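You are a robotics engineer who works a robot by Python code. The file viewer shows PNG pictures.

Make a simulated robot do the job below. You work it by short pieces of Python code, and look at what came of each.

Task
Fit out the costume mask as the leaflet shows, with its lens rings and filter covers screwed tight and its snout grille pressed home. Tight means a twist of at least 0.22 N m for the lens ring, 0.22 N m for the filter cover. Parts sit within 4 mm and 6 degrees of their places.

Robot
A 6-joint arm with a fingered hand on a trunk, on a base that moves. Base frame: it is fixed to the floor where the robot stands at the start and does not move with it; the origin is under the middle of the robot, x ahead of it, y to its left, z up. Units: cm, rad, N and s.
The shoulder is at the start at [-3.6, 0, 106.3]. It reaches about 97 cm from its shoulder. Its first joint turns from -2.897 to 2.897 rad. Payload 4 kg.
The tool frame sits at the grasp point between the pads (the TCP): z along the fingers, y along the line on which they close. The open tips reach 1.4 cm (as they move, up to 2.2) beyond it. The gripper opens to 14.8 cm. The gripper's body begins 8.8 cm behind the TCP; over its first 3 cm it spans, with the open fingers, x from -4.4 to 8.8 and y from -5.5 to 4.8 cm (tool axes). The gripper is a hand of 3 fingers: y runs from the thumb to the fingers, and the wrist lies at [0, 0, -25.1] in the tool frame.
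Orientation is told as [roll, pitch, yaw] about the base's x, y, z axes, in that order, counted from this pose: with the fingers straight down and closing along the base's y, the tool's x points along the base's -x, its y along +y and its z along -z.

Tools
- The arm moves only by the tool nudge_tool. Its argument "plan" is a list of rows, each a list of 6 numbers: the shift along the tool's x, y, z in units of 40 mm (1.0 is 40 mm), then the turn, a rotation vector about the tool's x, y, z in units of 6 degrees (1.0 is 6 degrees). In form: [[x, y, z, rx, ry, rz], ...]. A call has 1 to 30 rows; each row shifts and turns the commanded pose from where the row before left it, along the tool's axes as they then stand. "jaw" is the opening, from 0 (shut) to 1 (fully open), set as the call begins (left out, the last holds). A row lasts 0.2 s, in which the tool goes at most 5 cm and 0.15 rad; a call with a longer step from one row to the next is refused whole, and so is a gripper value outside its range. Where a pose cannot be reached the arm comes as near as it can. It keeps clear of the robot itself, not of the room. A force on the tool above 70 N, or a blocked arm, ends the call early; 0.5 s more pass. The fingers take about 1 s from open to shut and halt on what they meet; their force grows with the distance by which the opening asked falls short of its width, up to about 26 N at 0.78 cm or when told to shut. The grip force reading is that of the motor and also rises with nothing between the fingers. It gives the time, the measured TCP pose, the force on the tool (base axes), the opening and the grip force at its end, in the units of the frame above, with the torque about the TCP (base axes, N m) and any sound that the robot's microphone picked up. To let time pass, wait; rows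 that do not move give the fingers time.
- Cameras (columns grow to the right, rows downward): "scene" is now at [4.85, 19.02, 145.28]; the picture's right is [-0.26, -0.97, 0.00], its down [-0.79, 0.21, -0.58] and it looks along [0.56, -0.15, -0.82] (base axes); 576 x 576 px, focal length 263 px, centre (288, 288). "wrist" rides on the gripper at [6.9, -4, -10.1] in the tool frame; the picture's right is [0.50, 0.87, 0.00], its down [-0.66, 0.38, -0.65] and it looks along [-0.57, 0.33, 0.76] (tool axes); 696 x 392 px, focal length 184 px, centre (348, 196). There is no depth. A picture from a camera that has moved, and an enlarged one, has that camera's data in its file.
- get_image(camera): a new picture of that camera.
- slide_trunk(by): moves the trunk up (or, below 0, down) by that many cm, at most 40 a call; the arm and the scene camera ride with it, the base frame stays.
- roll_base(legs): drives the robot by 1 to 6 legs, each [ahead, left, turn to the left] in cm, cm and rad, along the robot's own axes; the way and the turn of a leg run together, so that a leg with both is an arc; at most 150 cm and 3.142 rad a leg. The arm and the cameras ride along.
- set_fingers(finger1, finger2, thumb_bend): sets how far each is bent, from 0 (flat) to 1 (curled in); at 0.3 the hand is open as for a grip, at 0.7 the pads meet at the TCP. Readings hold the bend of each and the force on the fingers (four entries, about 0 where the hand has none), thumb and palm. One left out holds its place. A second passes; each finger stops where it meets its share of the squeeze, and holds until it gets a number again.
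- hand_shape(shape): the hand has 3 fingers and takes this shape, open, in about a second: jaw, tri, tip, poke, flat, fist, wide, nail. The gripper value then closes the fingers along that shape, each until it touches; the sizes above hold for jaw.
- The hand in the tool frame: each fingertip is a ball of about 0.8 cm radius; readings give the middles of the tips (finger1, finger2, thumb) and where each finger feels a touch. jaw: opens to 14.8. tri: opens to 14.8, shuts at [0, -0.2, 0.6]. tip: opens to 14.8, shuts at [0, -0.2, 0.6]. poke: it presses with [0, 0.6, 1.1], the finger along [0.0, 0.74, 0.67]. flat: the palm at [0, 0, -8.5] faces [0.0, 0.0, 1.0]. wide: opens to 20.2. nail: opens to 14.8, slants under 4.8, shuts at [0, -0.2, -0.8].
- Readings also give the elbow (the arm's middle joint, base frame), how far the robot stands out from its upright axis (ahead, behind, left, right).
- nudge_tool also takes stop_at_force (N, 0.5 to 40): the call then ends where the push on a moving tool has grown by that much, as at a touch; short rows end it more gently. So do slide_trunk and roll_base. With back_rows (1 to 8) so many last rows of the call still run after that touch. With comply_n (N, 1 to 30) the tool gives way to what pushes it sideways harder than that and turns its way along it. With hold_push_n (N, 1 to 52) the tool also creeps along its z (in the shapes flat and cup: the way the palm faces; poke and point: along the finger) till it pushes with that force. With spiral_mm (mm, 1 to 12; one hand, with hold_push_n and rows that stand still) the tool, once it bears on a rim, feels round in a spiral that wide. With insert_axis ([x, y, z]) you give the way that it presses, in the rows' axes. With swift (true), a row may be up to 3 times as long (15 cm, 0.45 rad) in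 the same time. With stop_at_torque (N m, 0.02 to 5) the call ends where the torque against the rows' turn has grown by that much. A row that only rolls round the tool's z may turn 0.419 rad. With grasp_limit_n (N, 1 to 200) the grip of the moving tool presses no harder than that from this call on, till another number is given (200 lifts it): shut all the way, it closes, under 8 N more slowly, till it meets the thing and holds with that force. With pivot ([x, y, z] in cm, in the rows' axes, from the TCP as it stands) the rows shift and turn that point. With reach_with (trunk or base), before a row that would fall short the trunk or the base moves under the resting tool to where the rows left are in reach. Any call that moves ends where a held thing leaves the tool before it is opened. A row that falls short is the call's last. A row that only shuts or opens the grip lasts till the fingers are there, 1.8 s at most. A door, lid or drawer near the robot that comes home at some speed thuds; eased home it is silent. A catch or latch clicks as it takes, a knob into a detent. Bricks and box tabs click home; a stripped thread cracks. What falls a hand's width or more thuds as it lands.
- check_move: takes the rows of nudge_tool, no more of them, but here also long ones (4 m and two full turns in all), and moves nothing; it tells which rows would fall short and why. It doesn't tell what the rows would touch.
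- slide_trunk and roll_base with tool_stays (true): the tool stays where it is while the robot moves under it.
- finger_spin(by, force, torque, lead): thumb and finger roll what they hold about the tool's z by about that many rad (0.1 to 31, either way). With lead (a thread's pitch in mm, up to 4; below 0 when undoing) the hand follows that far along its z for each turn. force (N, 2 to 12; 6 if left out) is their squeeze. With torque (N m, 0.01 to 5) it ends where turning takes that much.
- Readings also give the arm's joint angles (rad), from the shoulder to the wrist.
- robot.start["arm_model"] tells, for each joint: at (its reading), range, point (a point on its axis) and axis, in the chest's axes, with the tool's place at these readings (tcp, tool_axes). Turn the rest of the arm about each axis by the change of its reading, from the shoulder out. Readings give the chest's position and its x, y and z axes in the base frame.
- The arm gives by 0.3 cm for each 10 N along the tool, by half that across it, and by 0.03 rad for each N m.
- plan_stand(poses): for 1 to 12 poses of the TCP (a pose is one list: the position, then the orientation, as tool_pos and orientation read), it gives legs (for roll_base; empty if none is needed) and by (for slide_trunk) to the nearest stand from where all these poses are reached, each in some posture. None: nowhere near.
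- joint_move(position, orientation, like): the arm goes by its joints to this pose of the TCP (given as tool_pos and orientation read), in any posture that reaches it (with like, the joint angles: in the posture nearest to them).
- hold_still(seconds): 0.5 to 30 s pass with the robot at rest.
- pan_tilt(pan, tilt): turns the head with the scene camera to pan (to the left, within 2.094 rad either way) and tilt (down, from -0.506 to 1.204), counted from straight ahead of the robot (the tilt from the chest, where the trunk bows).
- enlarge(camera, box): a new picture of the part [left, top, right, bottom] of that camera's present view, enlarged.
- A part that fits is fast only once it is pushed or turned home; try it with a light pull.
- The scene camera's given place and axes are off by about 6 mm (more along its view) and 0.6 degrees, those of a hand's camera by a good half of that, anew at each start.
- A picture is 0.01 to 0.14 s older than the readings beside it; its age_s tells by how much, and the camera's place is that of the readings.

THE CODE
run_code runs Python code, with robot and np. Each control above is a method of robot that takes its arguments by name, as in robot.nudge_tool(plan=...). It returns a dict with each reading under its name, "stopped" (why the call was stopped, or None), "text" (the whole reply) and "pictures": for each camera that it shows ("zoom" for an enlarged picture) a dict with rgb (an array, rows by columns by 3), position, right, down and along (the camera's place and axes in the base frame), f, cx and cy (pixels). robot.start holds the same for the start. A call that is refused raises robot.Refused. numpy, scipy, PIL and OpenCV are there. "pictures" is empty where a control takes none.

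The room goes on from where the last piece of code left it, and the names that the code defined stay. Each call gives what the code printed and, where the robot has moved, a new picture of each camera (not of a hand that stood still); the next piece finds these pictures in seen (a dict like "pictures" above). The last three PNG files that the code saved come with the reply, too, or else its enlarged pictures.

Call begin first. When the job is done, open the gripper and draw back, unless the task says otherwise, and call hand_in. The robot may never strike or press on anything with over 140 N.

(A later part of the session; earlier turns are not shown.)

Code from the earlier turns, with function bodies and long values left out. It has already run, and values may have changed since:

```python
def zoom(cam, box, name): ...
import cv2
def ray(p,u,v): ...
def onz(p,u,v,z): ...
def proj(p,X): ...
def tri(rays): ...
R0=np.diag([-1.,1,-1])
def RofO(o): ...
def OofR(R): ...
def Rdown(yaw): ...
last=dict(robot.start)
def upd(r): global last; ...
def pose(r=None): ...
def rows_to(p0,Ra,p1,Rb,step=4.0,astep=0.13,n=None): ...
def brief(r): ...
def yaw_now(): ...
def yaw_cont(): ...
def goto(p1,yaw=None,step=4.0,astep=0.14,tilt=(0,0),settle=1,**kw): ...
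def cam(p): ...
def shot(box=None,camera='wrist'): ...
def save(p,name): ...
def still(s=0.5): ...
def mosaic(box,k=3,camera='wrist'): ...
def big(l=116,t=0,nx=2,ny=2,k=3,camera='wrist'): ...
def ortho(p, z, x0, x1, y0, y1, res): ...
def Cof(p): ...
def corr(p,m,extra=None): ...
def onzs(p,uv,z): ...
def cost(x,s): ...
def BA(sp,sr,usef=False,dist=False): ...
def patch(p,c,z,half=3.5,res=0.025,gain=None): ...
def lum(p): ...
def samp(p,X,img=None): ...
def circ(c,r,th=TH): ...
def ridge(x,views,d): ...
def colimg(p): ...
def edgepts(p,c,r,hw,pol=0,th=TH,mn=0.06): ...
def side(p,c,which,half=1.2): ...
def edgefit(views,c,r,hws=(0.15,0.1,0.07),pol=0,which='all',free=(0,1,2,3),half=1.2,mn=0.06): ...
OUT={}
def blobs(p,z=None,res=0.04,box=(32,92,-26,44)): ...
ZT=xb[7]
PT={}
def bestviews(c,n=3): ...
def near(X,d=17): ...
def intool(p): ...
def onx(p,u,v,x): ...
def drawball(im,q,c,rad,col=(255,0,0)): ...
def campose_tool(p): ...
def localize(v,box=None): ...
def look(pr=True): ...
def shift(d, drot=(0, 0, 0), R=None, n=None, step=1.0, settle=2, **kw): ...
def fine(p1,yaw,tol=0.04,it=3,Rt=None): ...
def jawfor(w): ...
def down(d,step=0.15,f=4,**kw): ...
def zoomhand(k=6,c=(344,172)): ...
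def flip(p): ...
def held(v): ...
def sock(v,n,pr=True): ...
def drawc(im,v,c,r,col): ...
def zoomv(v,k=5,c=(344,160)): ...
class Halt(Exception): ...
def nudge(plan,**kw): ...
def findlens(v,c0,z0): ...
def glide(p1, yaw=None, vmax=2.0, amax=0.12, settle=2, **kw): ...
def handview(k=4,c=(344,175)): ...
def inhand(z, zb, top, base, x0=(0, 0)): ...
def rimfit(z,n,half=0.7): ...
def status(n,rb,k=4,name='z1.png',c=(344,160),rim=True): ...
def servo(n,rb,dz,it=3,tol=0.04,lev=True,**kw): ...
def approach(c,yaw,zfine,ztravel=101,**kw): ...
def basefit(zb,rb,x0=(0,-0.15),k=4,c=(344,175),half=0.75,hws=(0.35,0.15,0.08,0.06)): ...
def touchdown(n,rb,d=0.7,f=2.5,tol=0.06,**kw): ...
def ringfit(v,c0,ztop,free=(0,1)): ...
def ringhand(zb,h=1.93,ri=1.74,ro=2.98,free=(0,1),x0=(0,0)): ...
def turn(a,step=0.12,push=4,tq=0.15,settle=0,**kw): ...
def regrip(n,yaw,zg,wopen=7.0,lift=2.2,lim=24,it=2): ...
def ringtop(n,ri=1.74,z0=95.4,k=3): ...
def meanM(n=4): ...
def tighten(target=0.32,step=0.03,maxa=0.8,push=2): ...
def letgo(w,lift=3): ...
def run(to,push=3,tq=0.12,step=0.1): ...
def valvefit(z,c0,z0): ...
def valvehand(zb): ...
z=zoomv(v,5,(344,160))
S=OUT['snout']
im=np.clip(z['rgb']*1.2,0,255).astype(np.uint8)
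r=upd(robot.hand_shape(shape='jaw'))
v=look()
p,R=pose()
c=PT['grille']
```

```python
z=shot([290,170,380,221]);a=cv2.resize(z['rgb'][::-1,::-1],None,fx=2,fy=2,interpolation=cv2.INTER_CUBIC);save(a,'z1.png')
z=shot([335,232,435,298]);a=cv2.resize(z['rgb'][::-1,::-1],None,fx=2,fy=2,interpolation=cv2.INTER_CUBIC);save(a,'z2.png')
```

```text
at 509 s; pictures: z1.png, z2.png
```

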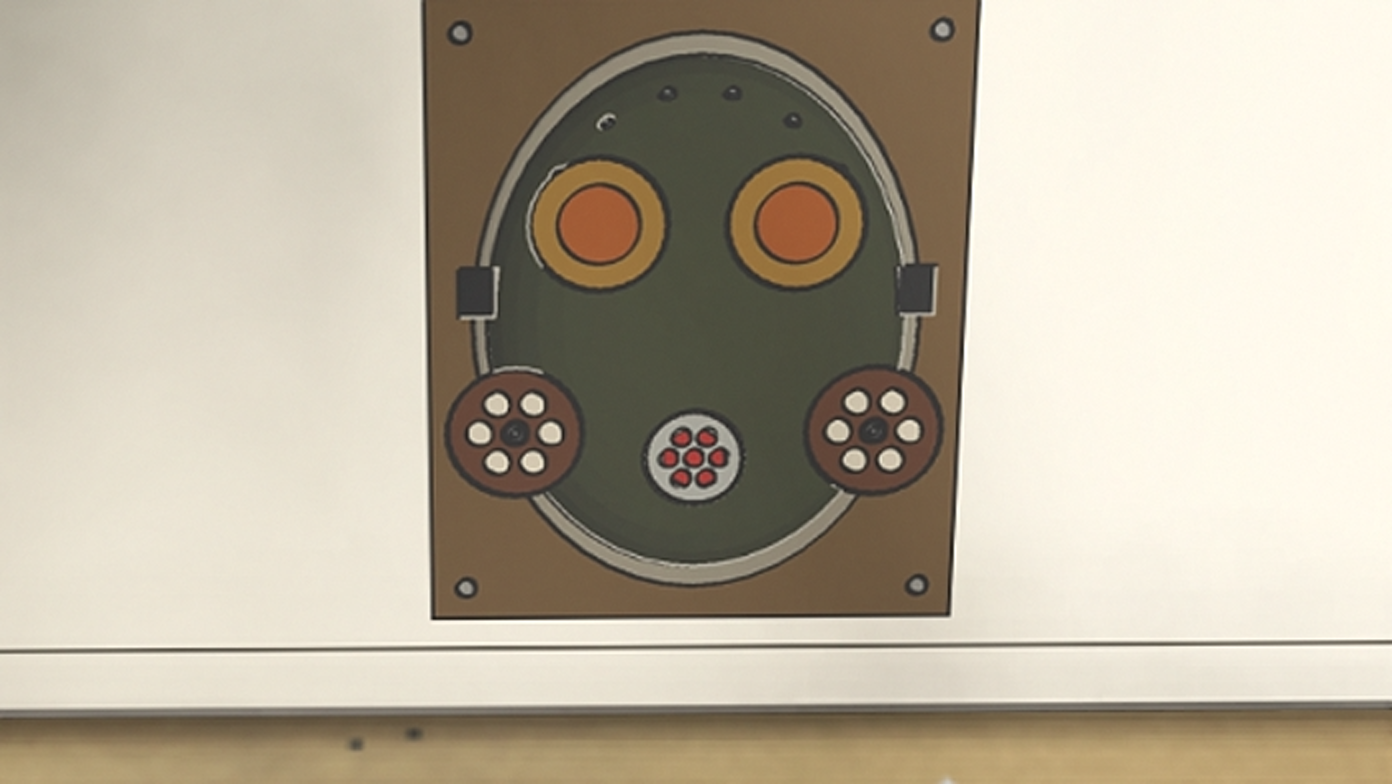

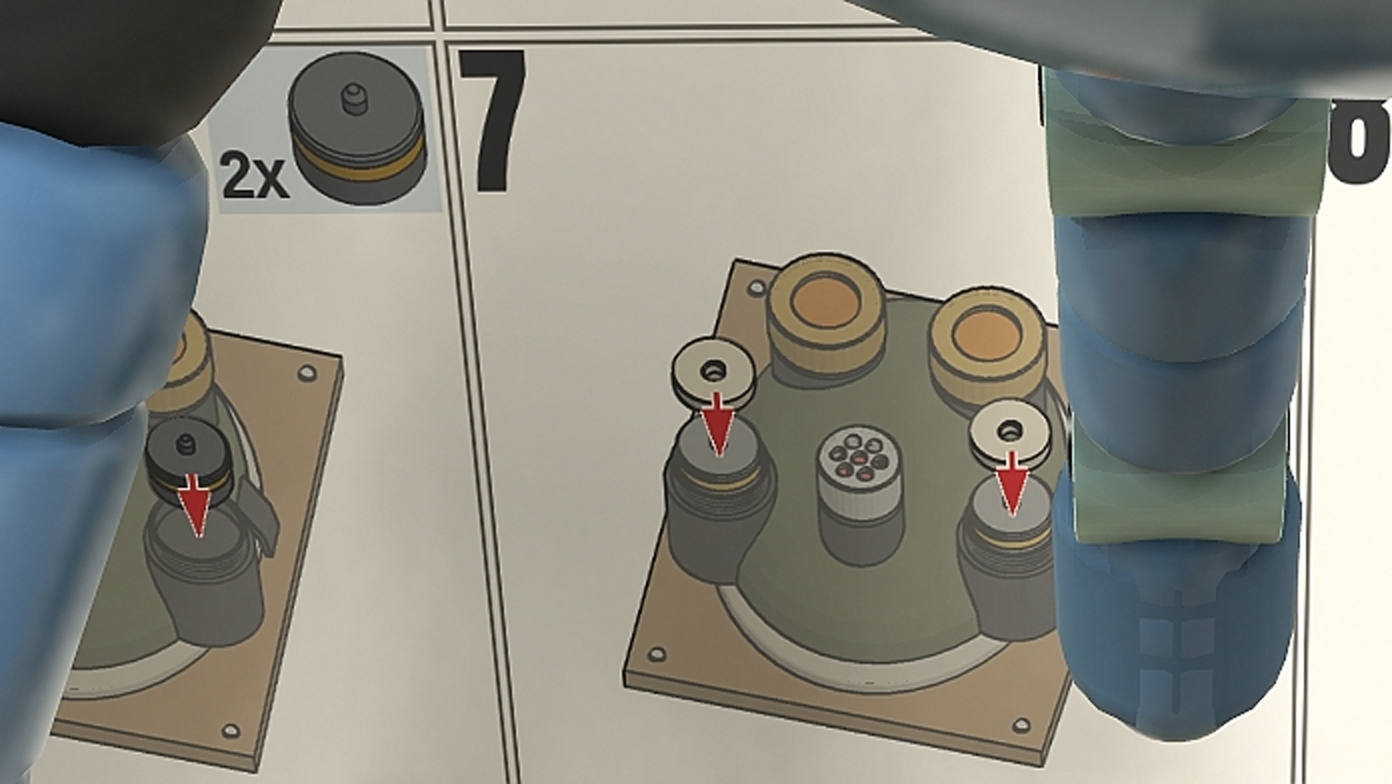

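```python
c=PT['grille'][:2]
nudge([[0]*6]*2,jaw=jawfor(6.0))
glide([56,22,102],-0.8,vmax=4,settle=0)
v=approach(c,-1.0,89.4,ztravel=100)
def holes(z,c0,ztop,rp,rh):
    # centre and phase of a 1+6 hole pattern
    best=None
    for ph in np.radians(np.arange(0,60,2)):
        s=0
        for k in range(6):
            cc=np.array([c0[0]+rp*np.cos(ph+k*np.pi/3),c0[1]+rp*np.sin(ph+k*np.pi/3),ztop])
            a=samp(z,circ(cc,rh*0.65));b=samp(z,circ(cc,rh*1.3));s+=np.nanmean(np.abs(a-b))
        if best is None or s>best[0]: best=(s,ph)
    ph=best[1];Cs=[]
    for k in range(6):
        cc=[c0[0]+rp*np.cos(ph+k*np.pi/3),c0[1]+rp*np.sin(ph+k*np.pi/3),ztop]
        try: x,q=edgefit([z],cc,rh,hws=(0.12,0.07,0.05),which='near',half=1.8,free=(0,1))
        except Exception: x=np.r_[cc,rh]
        Cs.append(x[:2])
    Cs=np.array(Cs);cm=Cs.mean(0);w=(Cs-cm)@[1,1j];ph=np.angle((w*np.exp(-1j*np.arange(6)*np.pi/3)).mean())
    return cm,np.degrees(ph)%60,np.abs(w).mean(),Cs
z=zoomv(v,4,(344,175));cm,ph,rp,Cs=holes(z,c,ZT+2.26,1.1,0.4);print(cm,ph,rp)
im=z['rgb'].copy()
for q in Cs: drawc(im,z,np.r_[q,ZT+2.26],0.4,(255,0,0))
drawc(im,z,np.r_[cm,ZT],2.2,(0,255,0));save(im,'z1.png')
```

```text
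vis pos [38.835 30.786 90.253] ori [ 0.001 -0.    -1.001] n 10 | read [38.88, 30.76, 90.19] [-0.002, -0.001, -0.999]
vis pos [38.987 30.692 89.423] ori [ 0.001  0.001 -1.001] n 10 | read [38.9, 30.65, 89.48] [-0.002, -0.001, -0.999]
vis pos [38.786 30.63  89.416] ori [-0.002  0.005 -0.994] n 11 | read [38.88, 30.58, 89.34] [-0.003, 0.005, -0.995]
[38.857 30.681] 44.49105792482216 1.0977044603253587
at 519 s; pictures: scene, wrist, z1.png
```

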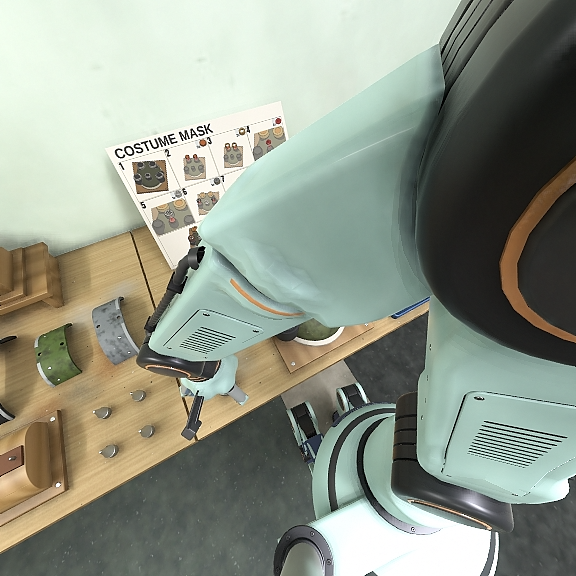

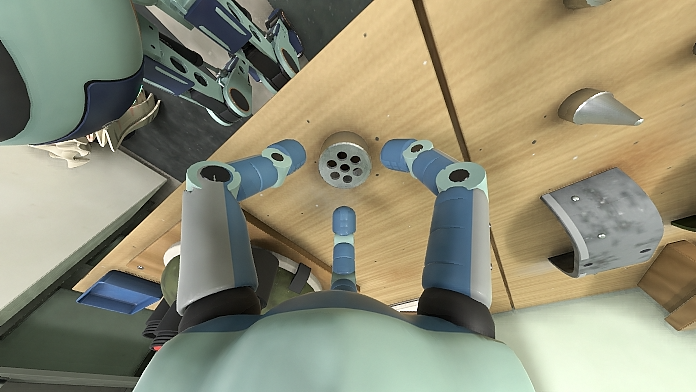

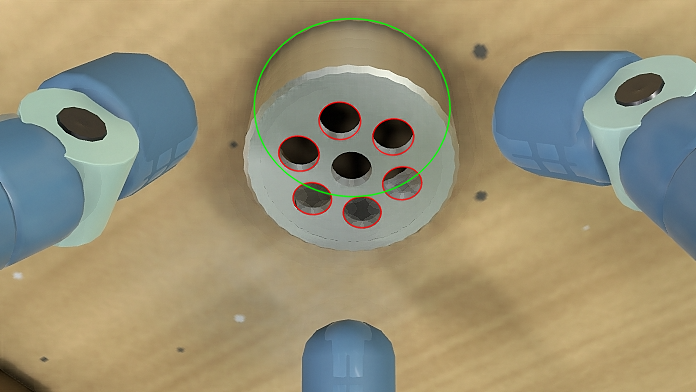

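```python
e=cm-v['P'][:2]
r=shift([e[0]*.6,e[1]*.6,-(v['P'][2]-86.85)],step=0.4,stop_at_force=4);brief(r);assert not r['stopped']
r=nudge([[0]*6]*5,jaw=0.0,grasp_limit_n=14);brief(r);print(r.get('touch'))
vg=look();zb=vg['P'][2]-ZT;nh=vg['R'].T@np.array([0,0,1.])
def holehand(zb,h,rp,rh,ro,k=4):
    z=handview(k,(344,178))
    b,qb=edgefit([z],[0,0,-zb],ro,hws=(0.35,0.15,0.08,0.06),which='near',half=0.7,free=(0,1))
    cm,ph,rp_,Cs=holes(z,b[:2],-zb+h,rp,rh)
    im=z['rgb'].copy()
    for q in Cs: drawc(im,z,np.r_[q,-zb+h],rh,(255,0,0))
    drawc(im,z,b[:3],ro,(0,255,0));print('base',b,qb,'holes',cm,'phase in hand',ph,rp_)
    return R0@np.array([(b[0]+cm[0])/2,(b[1]+cm[1])/2,-zb]),ph,im
off,ph,im1=holehand(zb,2.26,1.1,0.4,2.2)
r=shift([0,0,1.0],step=0.3);r=still(2);brief(r);print(r.get('touch'))
off,ph,im2=holehand(zb,2.26,1.1,0.4,2.2);save(np.vstack([im1,im2]),'z1.png');print(off,nh)
```

```text
t 521.0 pos [38.97, 30.72, 86.74] ori [-0.002, 0.004, -0.994] F [0.5, 0.2, -0.5] M [0.01, 0.03, -0.04] w 6.13 gf 0.1 ff [0.0, 0.1] 0.1 stop: None 
t 523.0 pos [38.97, 30.71, 86.74] ori [-0.003, 0.004, -0.996] F [0.4, 0.1, 0.1] M [0.03, -0.02, -0.01] w 3.98 gf 14.0 ff [11.6, 11.3] 11.5 stop: None 
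[[1.82, 1.08, 0.5], [-1.78, 1.14, 0.5], [-0.02, -2.19, 0.42]]
vis pos [38.915 30.717 86.684] ori [-0.002  0.005 -0.994] n 7 | read [38.97, 30.71, 86.74] [-0.003, 0.004, -0.996]
base [ 0.036 -0.016 -2.235  2.2  ] (53, 0.87) holes [ 0.009 -0.048] phase in hand 41.87513086351394 1.1053958324586775
t 526.3 pos [38.99, 30.67, 87.69] ori [-0.001, 0.004, -0.996] F [-1.3, -1.3, -0.7] M [0.0, -0.01, -0.01] w 3.98 gf 14.1 ff [11.6, 10.9] 11.9 stop: None 
[[1.87, 1.01, 0.44], [-1.8, 1.16, 0.49], [-0.02, -2.28, 0.46]]
base [ 0.028 -0.027 -2.235  2.2  ] (60, 1.0) holes [-0.004 -0.058] phase in hand 42.21085911804585 1.1055352428143177
[-0.012 -0.043  2.235] [ 0.005 -0.002 -1.   ]
at 526 s; pictures: scene, wrist, z1.png
```

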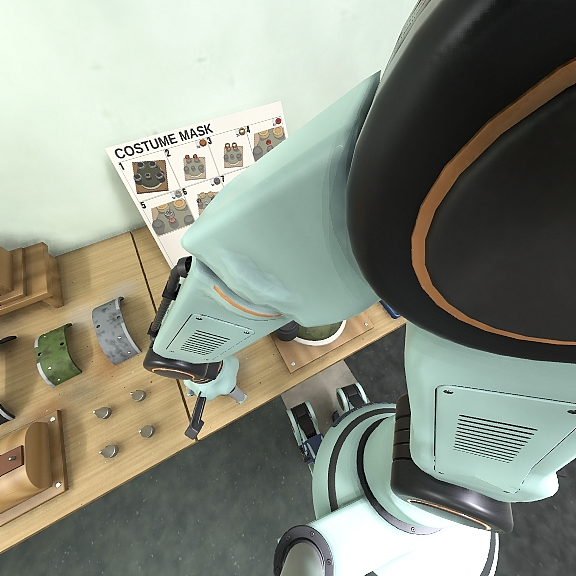

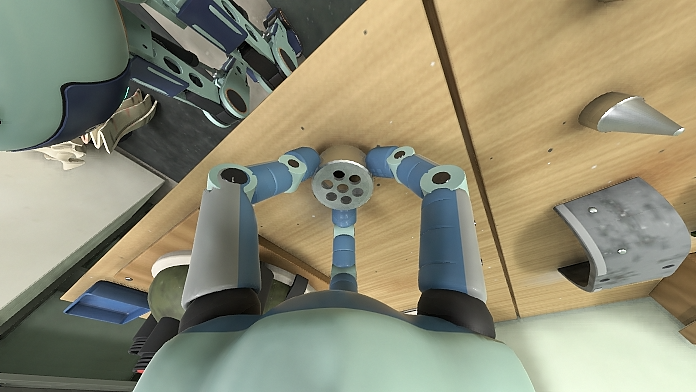

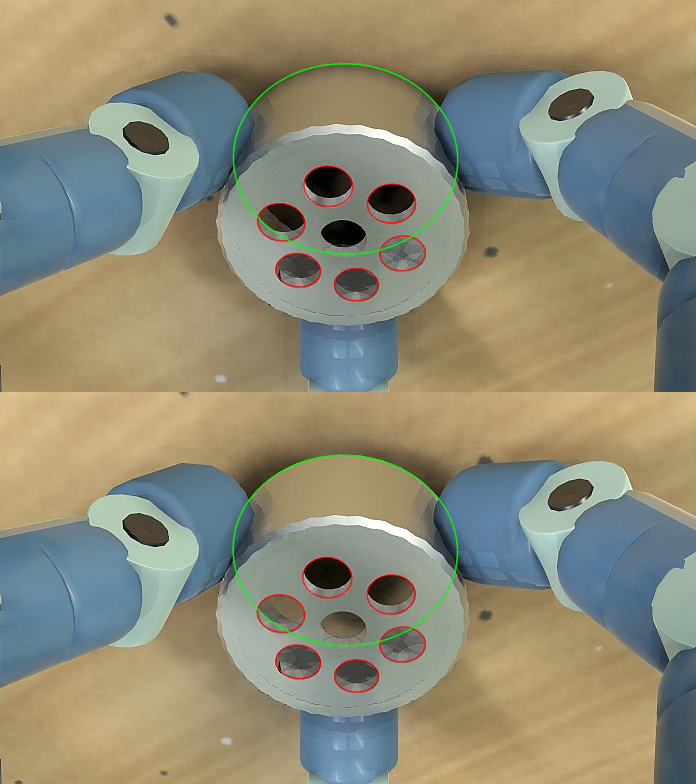

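```python
p=pose()[0];S=OUT['snout'];YG=np.radians(38.3-42.2-60)
glide([p[0]+1,p[1],101],vmax=2.5,settle=0);r=glide([S[0],S[1],101],YG,vmax=2.5);r=glide([S[0],S[1],S[2]+zb+1.8],YG,vmax=1);brief(r)
off,ph,im=holehand(zb,2.26,1.1,0.4,2.2);save(im,'z2.png')
v,H=servo('snout',2.2,1.3,k=4,c=(344,165),rim=False,it=1)
v,H=servo('snout',2.2,0.3,k=4,c=(344,165),rim=False,it=2)
r=down(1.2,0.06,4);brief(r)
v,H,x=status('snout',2.2,k=4,c=(344,165),rim=False)
```

```text
t 533.3 pos [45.62, 6.79, 99.17] ori [0.005, 0.003, -1.108] F [-0.2, 0.3, 0.2] M [0.02, 0.02, 0.0] w 3.97 gf 13.8 ff [11.0, 11.0] 12.2 stop: None 
base [ 0.038 -0.02  -2.235  2.2  ] (60, 1.0) holes [ 0.012 -0.049] phase in hand 42.00482987787889 1.1062995623302971
vis pos [45.594  6.744 99.201] ori [ 0.006  0.003 -1.108] n 11 | read [45.62, 6.79, 99.17] [0.005, 0.003, -1.108]
held-map [-0.011  0.181  1.712] rim seen-map [0. 0.] None
vis pos [45.583  6.531 98.793] ori [-0.007  0.003 -1.108] n 11 | read [45.55, 6.49, 98.83] [-0.007, 0.003, -1.105]
held-map [-0.048 -0.043  1.304] rim seen-map [0. 0.] None
vis pos [45.583  6.531 98.793] ori [-0.007  0.003 -1.108] n 11 | read [45.55, 6.49, 98.83] [-0.007, 0.003, -1.105]
held-map [-0.047 -0.043  1.304] rim seen-map [0. 0.] None
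vis pos [45.534  6.567 97.773] ori [-0.007  0.003 -1.108] n 10 | read [45.48, 6.44, 97.86] [-0.007, 0.003, -1.105]
held-map [-0.097 -0.007  0.284] rim seen-map [0. 0.] None
vis pos [45.703  6.608 97.753] ori [-0.007  0.004 -1.108] n 10 | read [45.74, 6.58, 97.85] [-0.008, 0.004, -1.109]
held-map [0.071 0.033 0.264] rim seen-map [0. 0.] None
t 540.0 pos [45.58, 6.5, 96.67] ori [-0.006, 0.004, -1.106] F [-0.4, 0.3, -1.0] M [0.02, 0.01, -0.02] w 3.97 gf 14.1 ff [11.4, 11.3] 12.0 stop: None 
vis pos [45.618  6.592 96.66 ] ori [-0.007  0.003 -1.108] n 9 | read [45.58, 6.5, 96.67] [-0.006, 0.004, -1.106]
held-map [-0.013  0.017 -0.829] rim seen-map [0. 0.] None
at 540 s; pictures: scene, wrist, z2.png, z1.png
```

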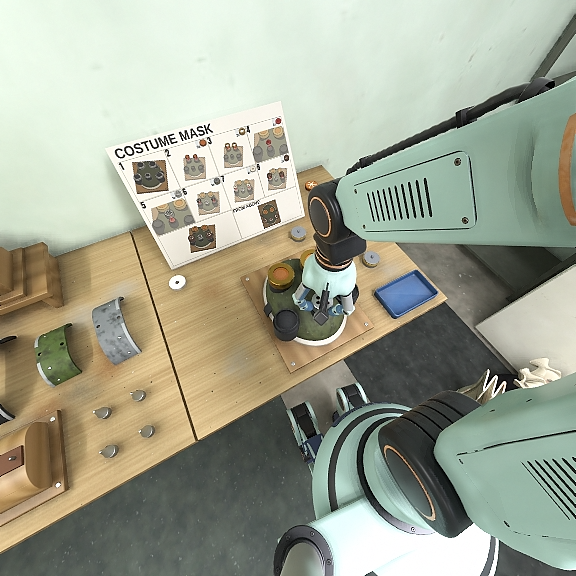

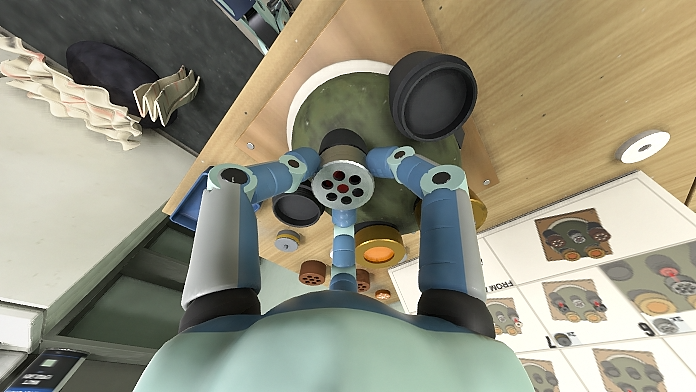

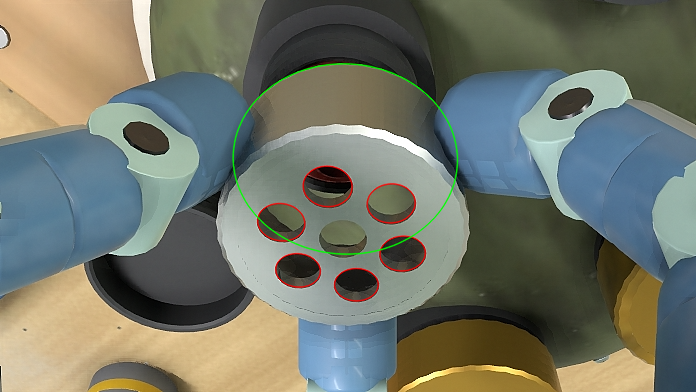

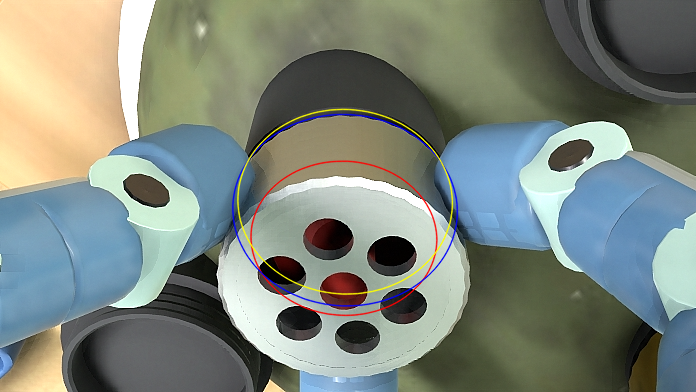

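```python
r=nudge([[0]*6]*3,grasp_limit_n=24)
r=down(0.5,0.04,4);brief(r);print(r['text'].split('\n')[-2:])
def gstat():
    v=look(False);z=zoomv(v,4,(344,178));S=OUT['snout']
    b,qb=edgefit([z],[S[0],S[1],held(v)[2]],2.2,hws=(0.12,0.08,0.06),which='near',half=0.7,free=(2,))
    print('   tcp',v['P']-[S[0],S[1],0],'held',held(v)[2]-S[2],'bottom seen',b[2]-S[2],qb);return z
gstat()
for f in (5,9,13):
    r=nudge([[0]*6]*8,hold_push_n=f);brief(r);print(r.get('mean force'),[l for l in r['text'].split('\n') if 'sound' in l or 'click' in l]);z=gstat()
save(z,'z1.png')
```

```text
SOUND heard snap
t 542.3 pos [45.56, 6.45, 96.62] ori [-0.006, 0.004, -1.108] F [-0.7, -1.3, 2.0] M [0.05, -0.01, -0.03] w 4.06 gf 24.4 ff [20.7, 20.6] 23.3 stop: stopped in row 6: the force on the tool changed by as much as was asked; the commanded pose now lies on the row's line, as far along as the tool got 
['heard: snap', "stopped in row 6: the force on the tool changed by as much as was asked; the commanded pose now lies on the row's line, as far along as the tool got"]
   tcp [-0.009 -0.026 96.582] held -0.907162764507973 bottom seen -0.7593155215864158 (60, 1.0)
t 544.0 pos [45.57, 6.52, 96.57] ori [-0.006, 0.006, -1.106] F [-3.2, 0.8, 3.1] M [0.05, -0.02, 0.0] w 4.13 gf 23.9 ff [21.8, 20.7] 23.1 stop: None 
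[-2.6, 1.01, 4.5] []
   tcp [ 0.027 -0.011 96.546] held -0.9425304954776834 bottom seen -0.7647888892195027 (60, 1.0)
t 545.9 pos [45.57, 6.53, 96.53] ori [-0.006, 0.004, -1.106] F [-3.8, 1.2, 9.6] M [0.04, 0.03, 0.07] w 4.17 gf 24.4 ff [22.2, 20.9] 24.2 stop: None 
[-3.01, 1.18, 8.02] []
   tcp [ 0.034 -0.003 96.518] held -0.9710671411722558 bottom seen -0.7714319759306107 (60, 1.0)
t 547.6 pos [45.64, 6.44, 96.47] ori [-0.006, 0.004, -1.106] F [-3.4, -0.4, 11.7] M [-0.01, 0.0, 0.07] w 4.16 gf 23.8 ff [23.0, 21.7] 25.2 stop: None 
[-3.32, 1.21, 12.16] []
   tcp [ 0.035 -0.005 96.483] held -1.0053855369057345 bottom seen -0.7714140112518351 (60, 1.0)
at 548 s; pictures: scene, wrist, z1.png
```

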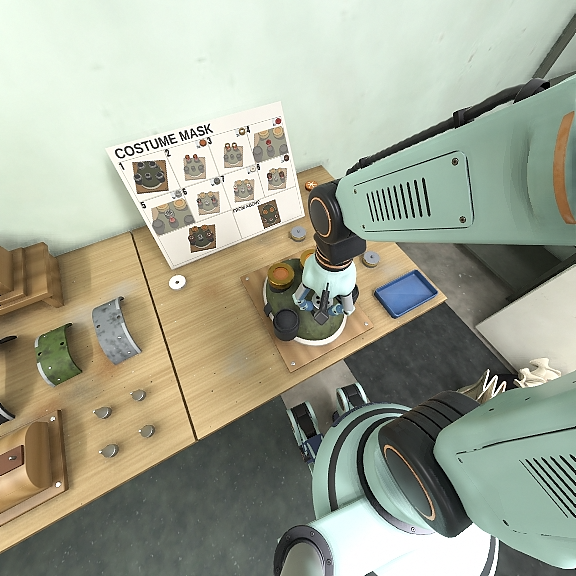

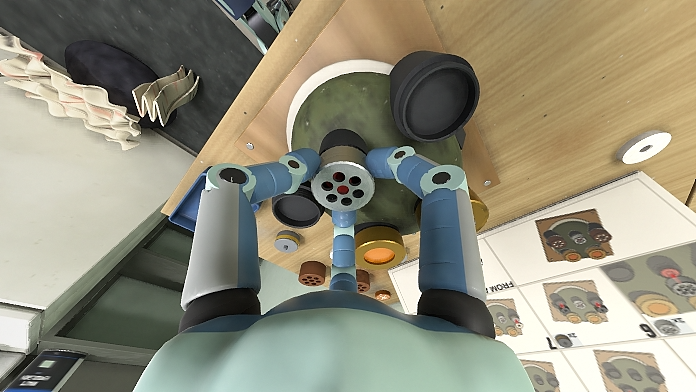

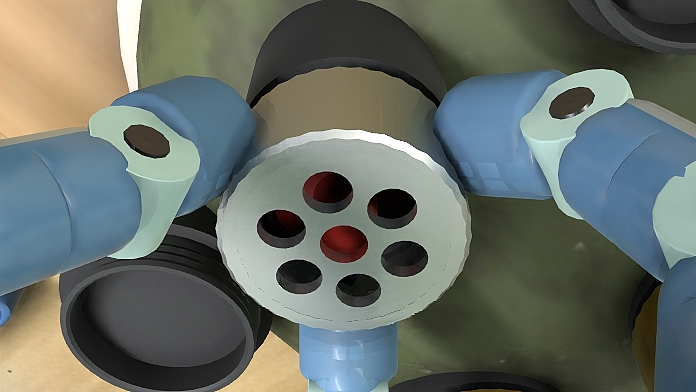

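```python
for i in range(14):
    r=shift([0,0,0.07 if last['force'][2]>3 else 0.035],settle=3);f=r.get('mean force',r['force']);print(r['tool_pos'],f)
    if f[2]<-2.2: break
z=gstat()
r=nudge([[0]*6]*10,hold_push_n=10);brief(r);z=gstat()
```

```text
[45.65, 6.44, 96.48] [-3.32, 1.29, 11.2]
[45.65, 6.45, 96.49] [-3.08, 0.85, 9.14]
[45.65, 6.45, 96.49] [-3.3, 0.95, 9.31]
[45.64, 6.45, 96.51] [-2.0, 0.31, 6.04]
[45.64, 6.45, 96.51] [-2.7, 0.97, 5.7]
[45.73, 6.54, 96.52] [-2.43, 0.83, 2.85]
[45.75, 6.55, 96.53] [-2.79, 1.39, 0.6]
[45.75, 6.55, 96.53] [-2.45, 1.02, 1.08]
[45.75, 6.55, 96.53] [-2.76, 1.02, 0.96]
[45.71, 6.53, 96.54] [-0.29, 2.61, 0.13]
[45.71, 6.53, 96.54] [-0.33, 2.47, 0.07]
[45.73, 6.54, 96.56] [-2.07, 1.83, -2.25]
   tcp [ 0.038  0.015 96.586] held -0.9027181465339851 bottom seen -0.7695659180283343 (60, 1.0)
t 564.1 pos [45.73, 6.51, 96.47] ori [-0.006, 0.004, -1.107] F [-3.9, 3.6, 10.9] M [0.02, 0.02, 0.08] w 4.14 gf 24.1 ff [23.4, 20.3] 22.9 stop: None 
   tcp [ 0.026 -0.02  96.492] held -0.9966558912691283 bottom seen -0.7758897800689368 (60, 1.0)
at 564 s; pictures: scene, wrist, 1071_zoom.png, 1072_zoom.png, 1073_zoom.png
```

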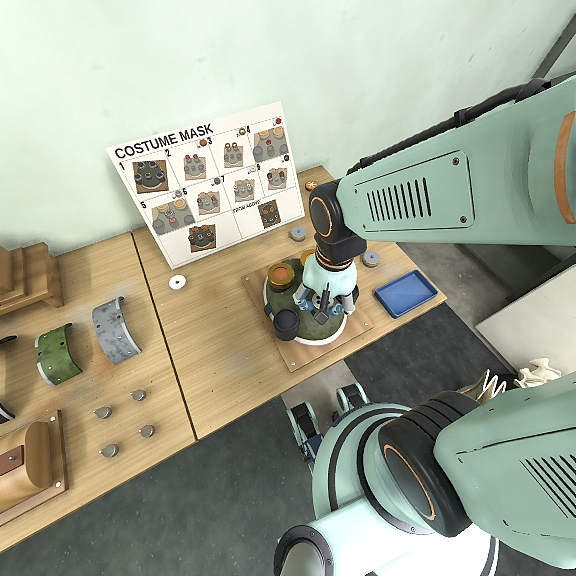

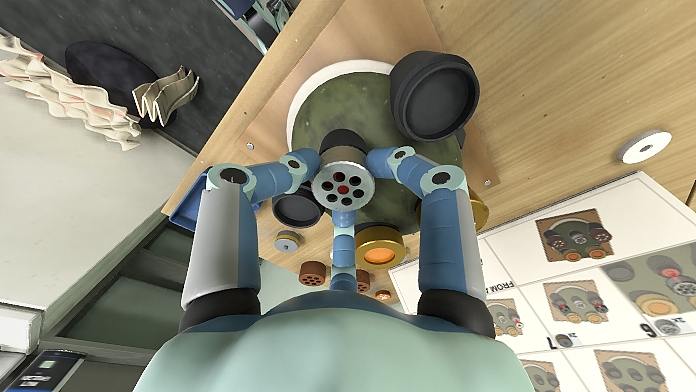

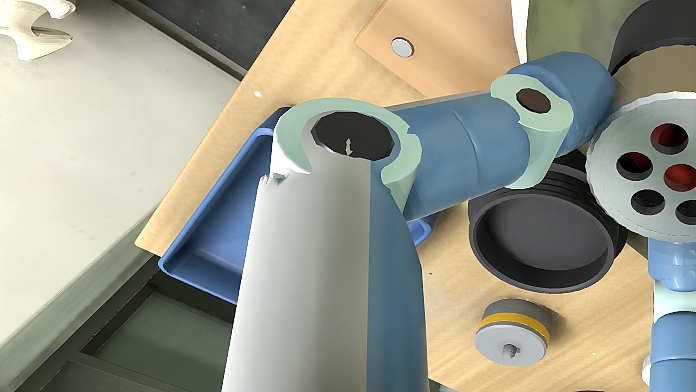

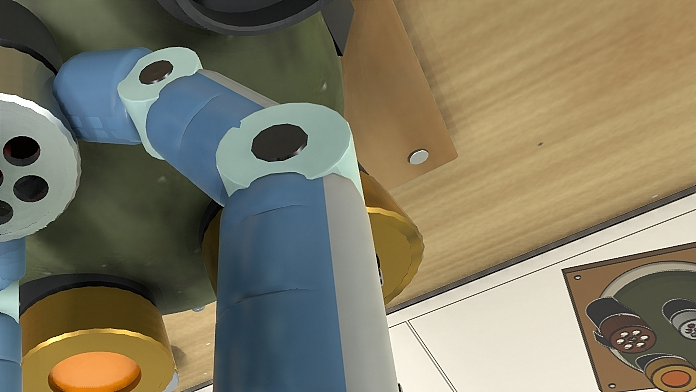

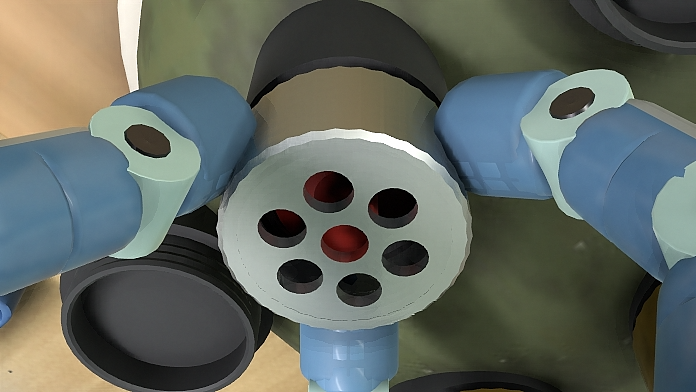

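```python
shift([0,0,0.25],settle=1);letgo(5.8,lift=3.5)
v=look();z=zoomv(v,4,(344,165));S=OUT['snout']
cm,ph,rp,Cs=holes(z,S[:2],S[2]-0.8+2.26,1.1,0.4);print('grille',cm-S[:2],ph);save(z,'z2.png')
def pickcart(n,yaw):
    global zb,nh,off,vg
    c=PT[n][:2]
    v=approach(c,yaw,89.8,ztravel=101)
    z=zoomv(v,4,(344,175))
    x,q=edgefit([z],[c[0],c[1],ZT+2.2],2.08,hws=(0.1,0.08,0.05),which='far',half=1.6,free=(0,1));print(x,q)
    b,q=edgefit([z],[c[0],c[1],ZT],2.15,hws=(0.1,0.08,0.05),which='near',half=0.8,free=(3,));print(b,q)
    im0=z['rgb'].copy();drawc(im0,z,x[:3],x[3],(255,0,0));drawc(im0,z,b[:3],b[3],(0,255,0))
    e=c-v['P'][:2]
    r=shift([e[0]*.6,e[1]*.6,-(v['P'][2]-87.15)],step=0.4,stop_at_force=4);brief(r);assert not r['stopped']
    r=nudge([[0]*6]*5,jaw=0.0,grasp_limit_n=9);brief(r);print(r.get('touch'))
    vg=look();zb=vg['P'][2]-ZT;nh=vg['R'].T@np.array([0,0,1.])
    off,im1=basefit(zb,b[3],x0=(0,0))
    r=shift([0,0,1.0],step=0.3);r=still(3);brief(r);print(r.get('touch'))
    off,im2=basefit(zb,b[3],x0=(0,0));save(np.vstack([im0,im1,im2]),'z1.png');print(off,nh)
    return b[3]
rb=pickcart('cart2',-1.8)
```

```text
t 568.2 pos [45.73, 6.58, 96.58] ori [-0.007, 0.002, -1.106] F [0.2, -0.1, 0.5] M [-0.03, -0.02, 0.01] w 5.85 gf 0.1 ff [0.0, 0.1] 0.0 stop: None 
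vis pos [45.695  6.487 99.771] ori [-0.006  0.003 -1.108] n 11 | read [45.86, 6.52, 99.88] [-0.007, 0.002, -1.106]
grille [-0.012  0.011] 39.6082091225189
vis pos [ 57.532 -14.582  90.463] ori [-0.002 -0.001 -1.8  ] n 9 | read [57.52, -14.67, 90.44] [0.0, -0.003, -1.8]
vis pos [ 57.525 -14.655  89.842] ori [-0.001 -0.001 -1.8  ] n 10 | read [57.56, -14.69, 90.03] [0.002, -0.003, -1.8]
[ 57.461 -14.674  86.649   2.08 ] (57, 0.84)
[ 57.483 -14.647  84.449   2.157] (60, 0.98)
t 576.9 pos [57.56, -14.69, 87.22] ori [0.0, -0.003, -1.8] F [0.3, -0.5, -0.9] M [-0.02, 0.04, -0.04] w 5.85 gf 0.0 ff [0.0, 0.0] 0.0 stop: None 
t 578.7 pos [57.56, -14.69, 87.22] ori [0.0, -0.003, -1.8] F [-0.3, -0.6, 0.4] M [-0.01, 0.02, -0.02] w 4.15 gf 9.2 ff [6.8, 6.4] 6.5 stop: None 
[[1.79, 1.05, 0.57], [-2.05, 1.09, 0.58], [0.03, -2.22, 0.49]]
vis pos [ 57.533 -14.693  87.17 ] ori [-0.002 -0.001 -1.8  ] n 7 | read [57.56, -14.69, 87.22] [0.0, -0.003, -1.8]
in hand base [ 0.149 -0.034 -2.721  2.157] (60, 1.0)
t 583.0 pos [57.55, -14.7, 88.29] ori [0.0, -0.003, -1.8] F [-0.3, 0.2, -0.1] M [0.02, 0.0, -0.01] w 4.13 gf 9.5 ff [7.5, 7.1] 7.7 stop: None 
[[1.75, 1.1, 0.67], [-1.86, 1.16, 0.48], [-0.01, -2.24, 0.55]]
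in hand base [ 0.122 -0.047 -2.721  2.157] (60, 1.0)
[-0.122 -0.047  2.721] [-0.001 -0.002 -1.   ]
at 583 s; pictures: scene, wrist, z2.png, z1.png
```

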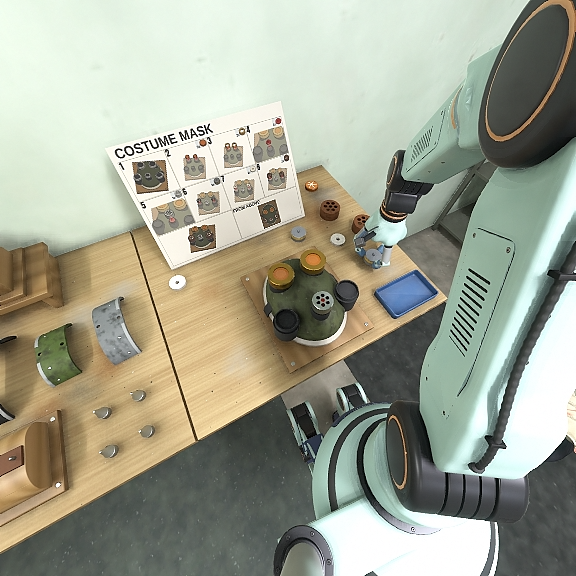

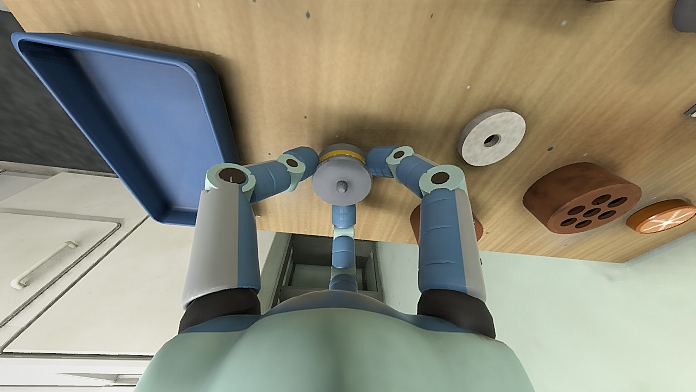

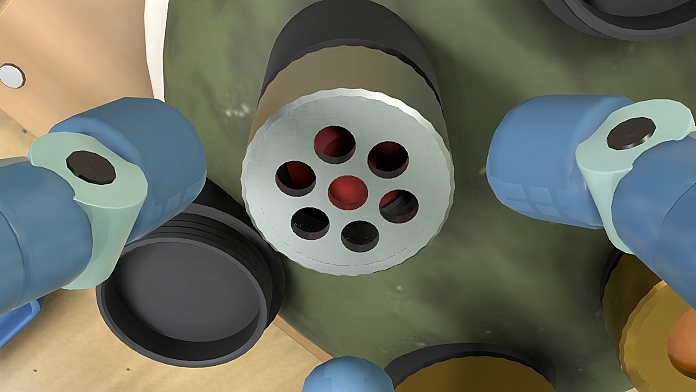

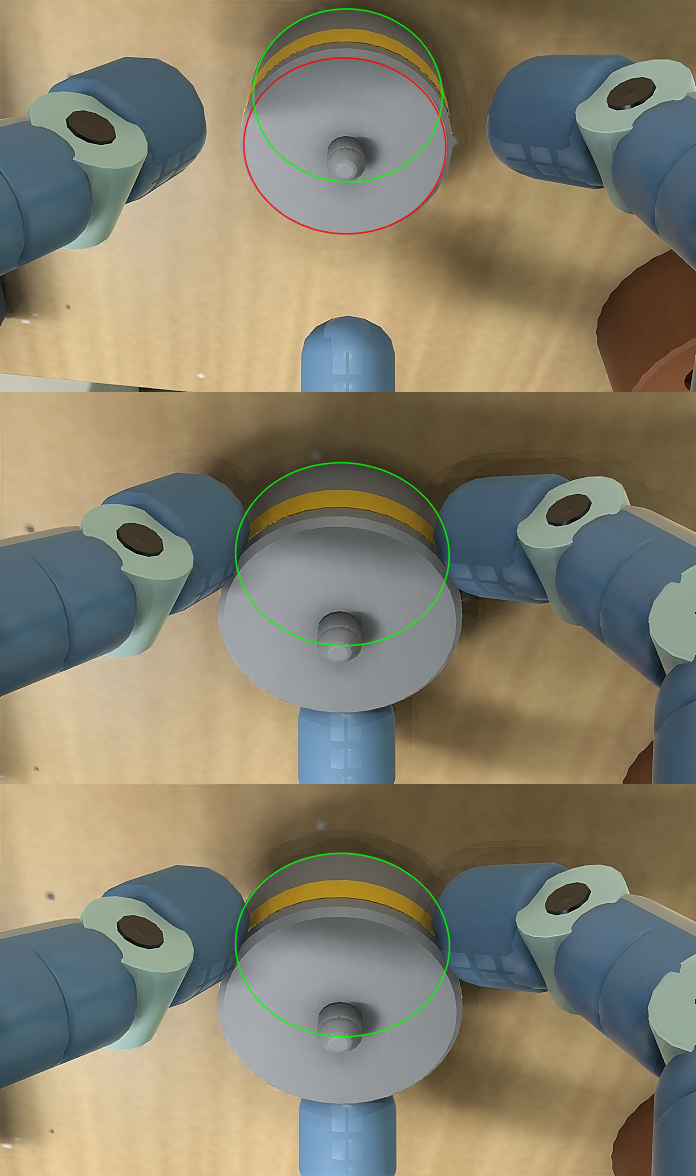

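```python
def placecart(n,yaw,zt=100.5):
    global off
    p=pose()[0];S=OUT[n]
    glide([p[0],p[1],zt],vmax=2.2,settle=0);r=glide([S[0],S[1],zt],yaw,vmax=2.5);r=glide([S[0],S[1],S[2]+zb+1.3],yaw,vmax=1.2);brief(r)
    off,im=basefit(zb,rb,x0=(R0@off)[:2]);save(im,'z2.png')
    v,H=servo(n,rb,0.3,k=4,c=(344,160),it=3)
    r=down(1.45,0.07,3);brief(r)
    v,H,x=status(n,rb,k=4,c=(344,160),rim=False);print(last.get('touch'))
placecart('filR',-1.8)
```

```text
t 589.5 pos [48.02, -1.1, 97.19] ori [-0.005, -0.003, -1.799] F [-0.6, 0.3, -0.3] M [0.0, 0.04, 0.01] w 4.13 gf 9.3 ff [7.3, 7.5] 7.4 stop: None 
in hand base [ 0.127 -0.048 -2.721  2.157] (60, 1.0)
vis pos [47.88  -1.069 97.171] ori [-0.002 -0.001 -1.8  ] n 3 | read [48.02, -1.1, 97.19] [-0.005, -0.003, -1.799]
held-map [-0.102 -0.175  1.398] rim seen-map [-0.021 -0.015] (46, 0.87)
vis pos [47.982 -1.03  95.967] ori [-0.002 -0.001 -1.799] n 2 | read [47.94, -1.04, 95.9] [-0.005, -0.003, -1.799]
held-map [ 0.001 -0.137  0.193] rim seen-map [0.069 0.042] (48, 0.83)
vis pos [47.972 -0.785 96.101] ori [-0.002 -0.003 -1.8  ] n 3 | read [47.91, -0.77, 96.05] [-0.005, -0.003, -1.799]
held-map [-0.009  0.104  0.328] rim seen-map [-0.087 -0.022] (43, 0.88)
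vis pos [47.896 -0.899 96.06 ] ori [ 0.    -0.001 -1.799] n 3 | read [47.77, -0.92, 96.14] [-0.005, -0.003, -1.799]
held-map [-0.079 -0.006  0.286] rim seen-map [0.068 0.054] (43, 0.81)
t 596.6 pos [47.96, -0.81, 94.87] ori [-0.004, -0.003, -1.799] F [-0.3, 0.2, 0.0] M [0.0, -0.02, 0.0] w 4.07 gf 8.6 ff [7.7, 8.3] 7.3 stop: stopped in row 19: the force on the tool changed by as much as was asked; the commanded pose now lies on the row's line, as far along as the tool got 
vis pos [47.955 -0.854 94.873] ori [-0.001 -0.001 -1.799] n 3 | read [47.96, -0.81, 94.87] [-0.004, -0.003, -1.799]
held-map [-0.024  0.039 -0.901] rim seen-map [0. 0.] None
[[1.87, 1.06, 0.61], [-2.02, 1.13, 0.63], [-0.01, -2.15, 0.45]]
at 597 s; pictures: scene, wrist, z2.png, z1.png
```

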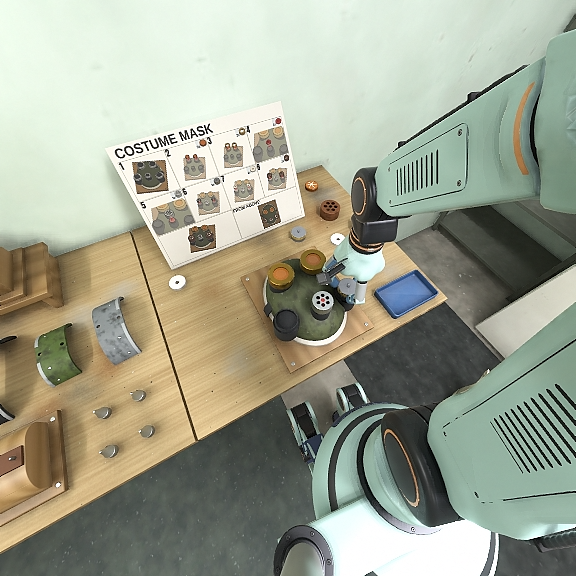

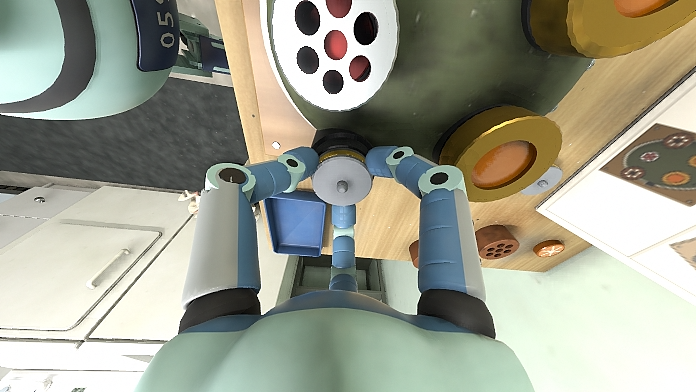

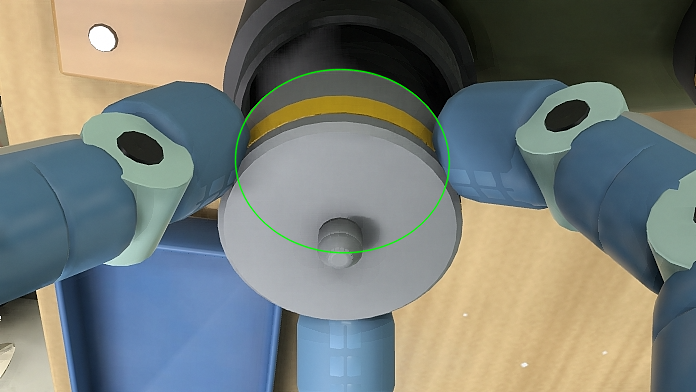

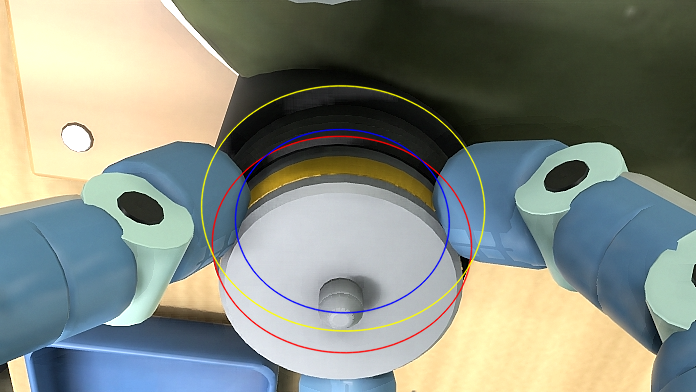

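```python
def cartcheck(n,name='z2.png'):
    v=look();z=zoomv(v,4,(344,165));S=OUT[n]
    x,q=edgefit([z],[S[0],S[1],S[2]+1.15],2.13,hws=(0.15,0.08,0.05),which='far',half=1.7,free=(0,1));print('cart top',x[:3]-S[:3],q)
    im=z['rgb'].copy();drawc(im,z,x[:3],x[3],(255,0,0));drawc(im,z,S[:3],2.5,(0,255,0));save(im,name);return x
letgo(5.3,lift=3.2);x=cartcheck('filR')
nudge([[0]*6]*2,jaw=jawfor(5.9))
rb=pickcart('cart1',-1.43)
```

```text
t 599.0 pos [47.96, -0.81, 94.87] ori [-0.004, -0.003, -1.799] F [-0.1, -0.1, -0.9] M [0.0, -0.02, 0.01] w 5.21 gf 0.0 ff [0.0, 0.0] 0.0 stop: None 
vis pos [47.961 -0.856 98.003] ori [-0.002 -0.001 -1.8  ] n 4 | read [47.95, -0.87, 98.1] [-0.004, -0.003, -1.799]
cart top [-0.058  0.028  1.15 ] (60, 0.95)
vis pos [72.739  0.77  90.553] ori [-0.001  0.    -1.428] n 9 | read [72.74, 0.71, 90.64] [-0.001, 0.0, -1.428]
vis pos [72.819  0.982 89.877] ori [-0.    -0.    -1.427] n 8 | read [72.8, 0.99, 89.94] [-0.001, 0.0, -1.427]
vis pos [72.793  0.937 89.786] ori [-0.     0.    -1.427] n 8 | read [72.8, 0.92, 89.81] [-0.001, 0.0, -1.428]
[72.818  0.882 86.649  2.08 ] (48, 0.94)
[72.79   0.92  84.449  2.11 ] (60, 1.0)
t 609.2 pos [72.82, 0.87, 86.89] ori [0.002, 0.0, -1.435] F [0.5, -0.6, -0.2] M [0.0, 0.01, -0.02] w 5.78 gf 0.0 ff [0.0, 0.1] 0.0 stop: None 
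t 611.0 pos [72.84, 0.87, 86.9] ori [0.002, 0.0, -1.435] F [-0.2, -0.5, -0.9] M [-0.02, 0.01, 0.01] w 3.86 gf 5.9 ff [5.9, 5.4] 5.5 stop: None 
[[1.76, 1.22, 0.68], [-1.97, 1.22, 0.62], [-0.05, -2.21, 0.57]]
vis pos [72.782  0.877 87.027] ori [-0.    -0.001 -1.436] n 8 | read [72.84, 0.87, 86.9] [0.002, 0.0, -1.435]
in hand base [ 0.094  0.034 -2.578  2.11 ] (60, 1.0)
t 615.3 pos [72.84, 0.76, 88.03] ori [0.002, 0.0, -1.435] F [-0.8, -0.2, -0.6] M [0.01, 0.01, 0.0] w 3.89 gf 5.6 ff [6.0, 5.4] 5.5 stop: None 
[[1.79, 1.1, 0.58], [-1.86, 1.19, 0.48], [0.02, -2.23, 0.6]]
in hand base [ 0.098  0.032 -2.578  2.11 ] (60, 1.0)
[-0.098  0.032  2.578] [-0.001 -0.    -1.   ]
at 615 s; pictures: scene, wrist, z2.png, z1.png
```

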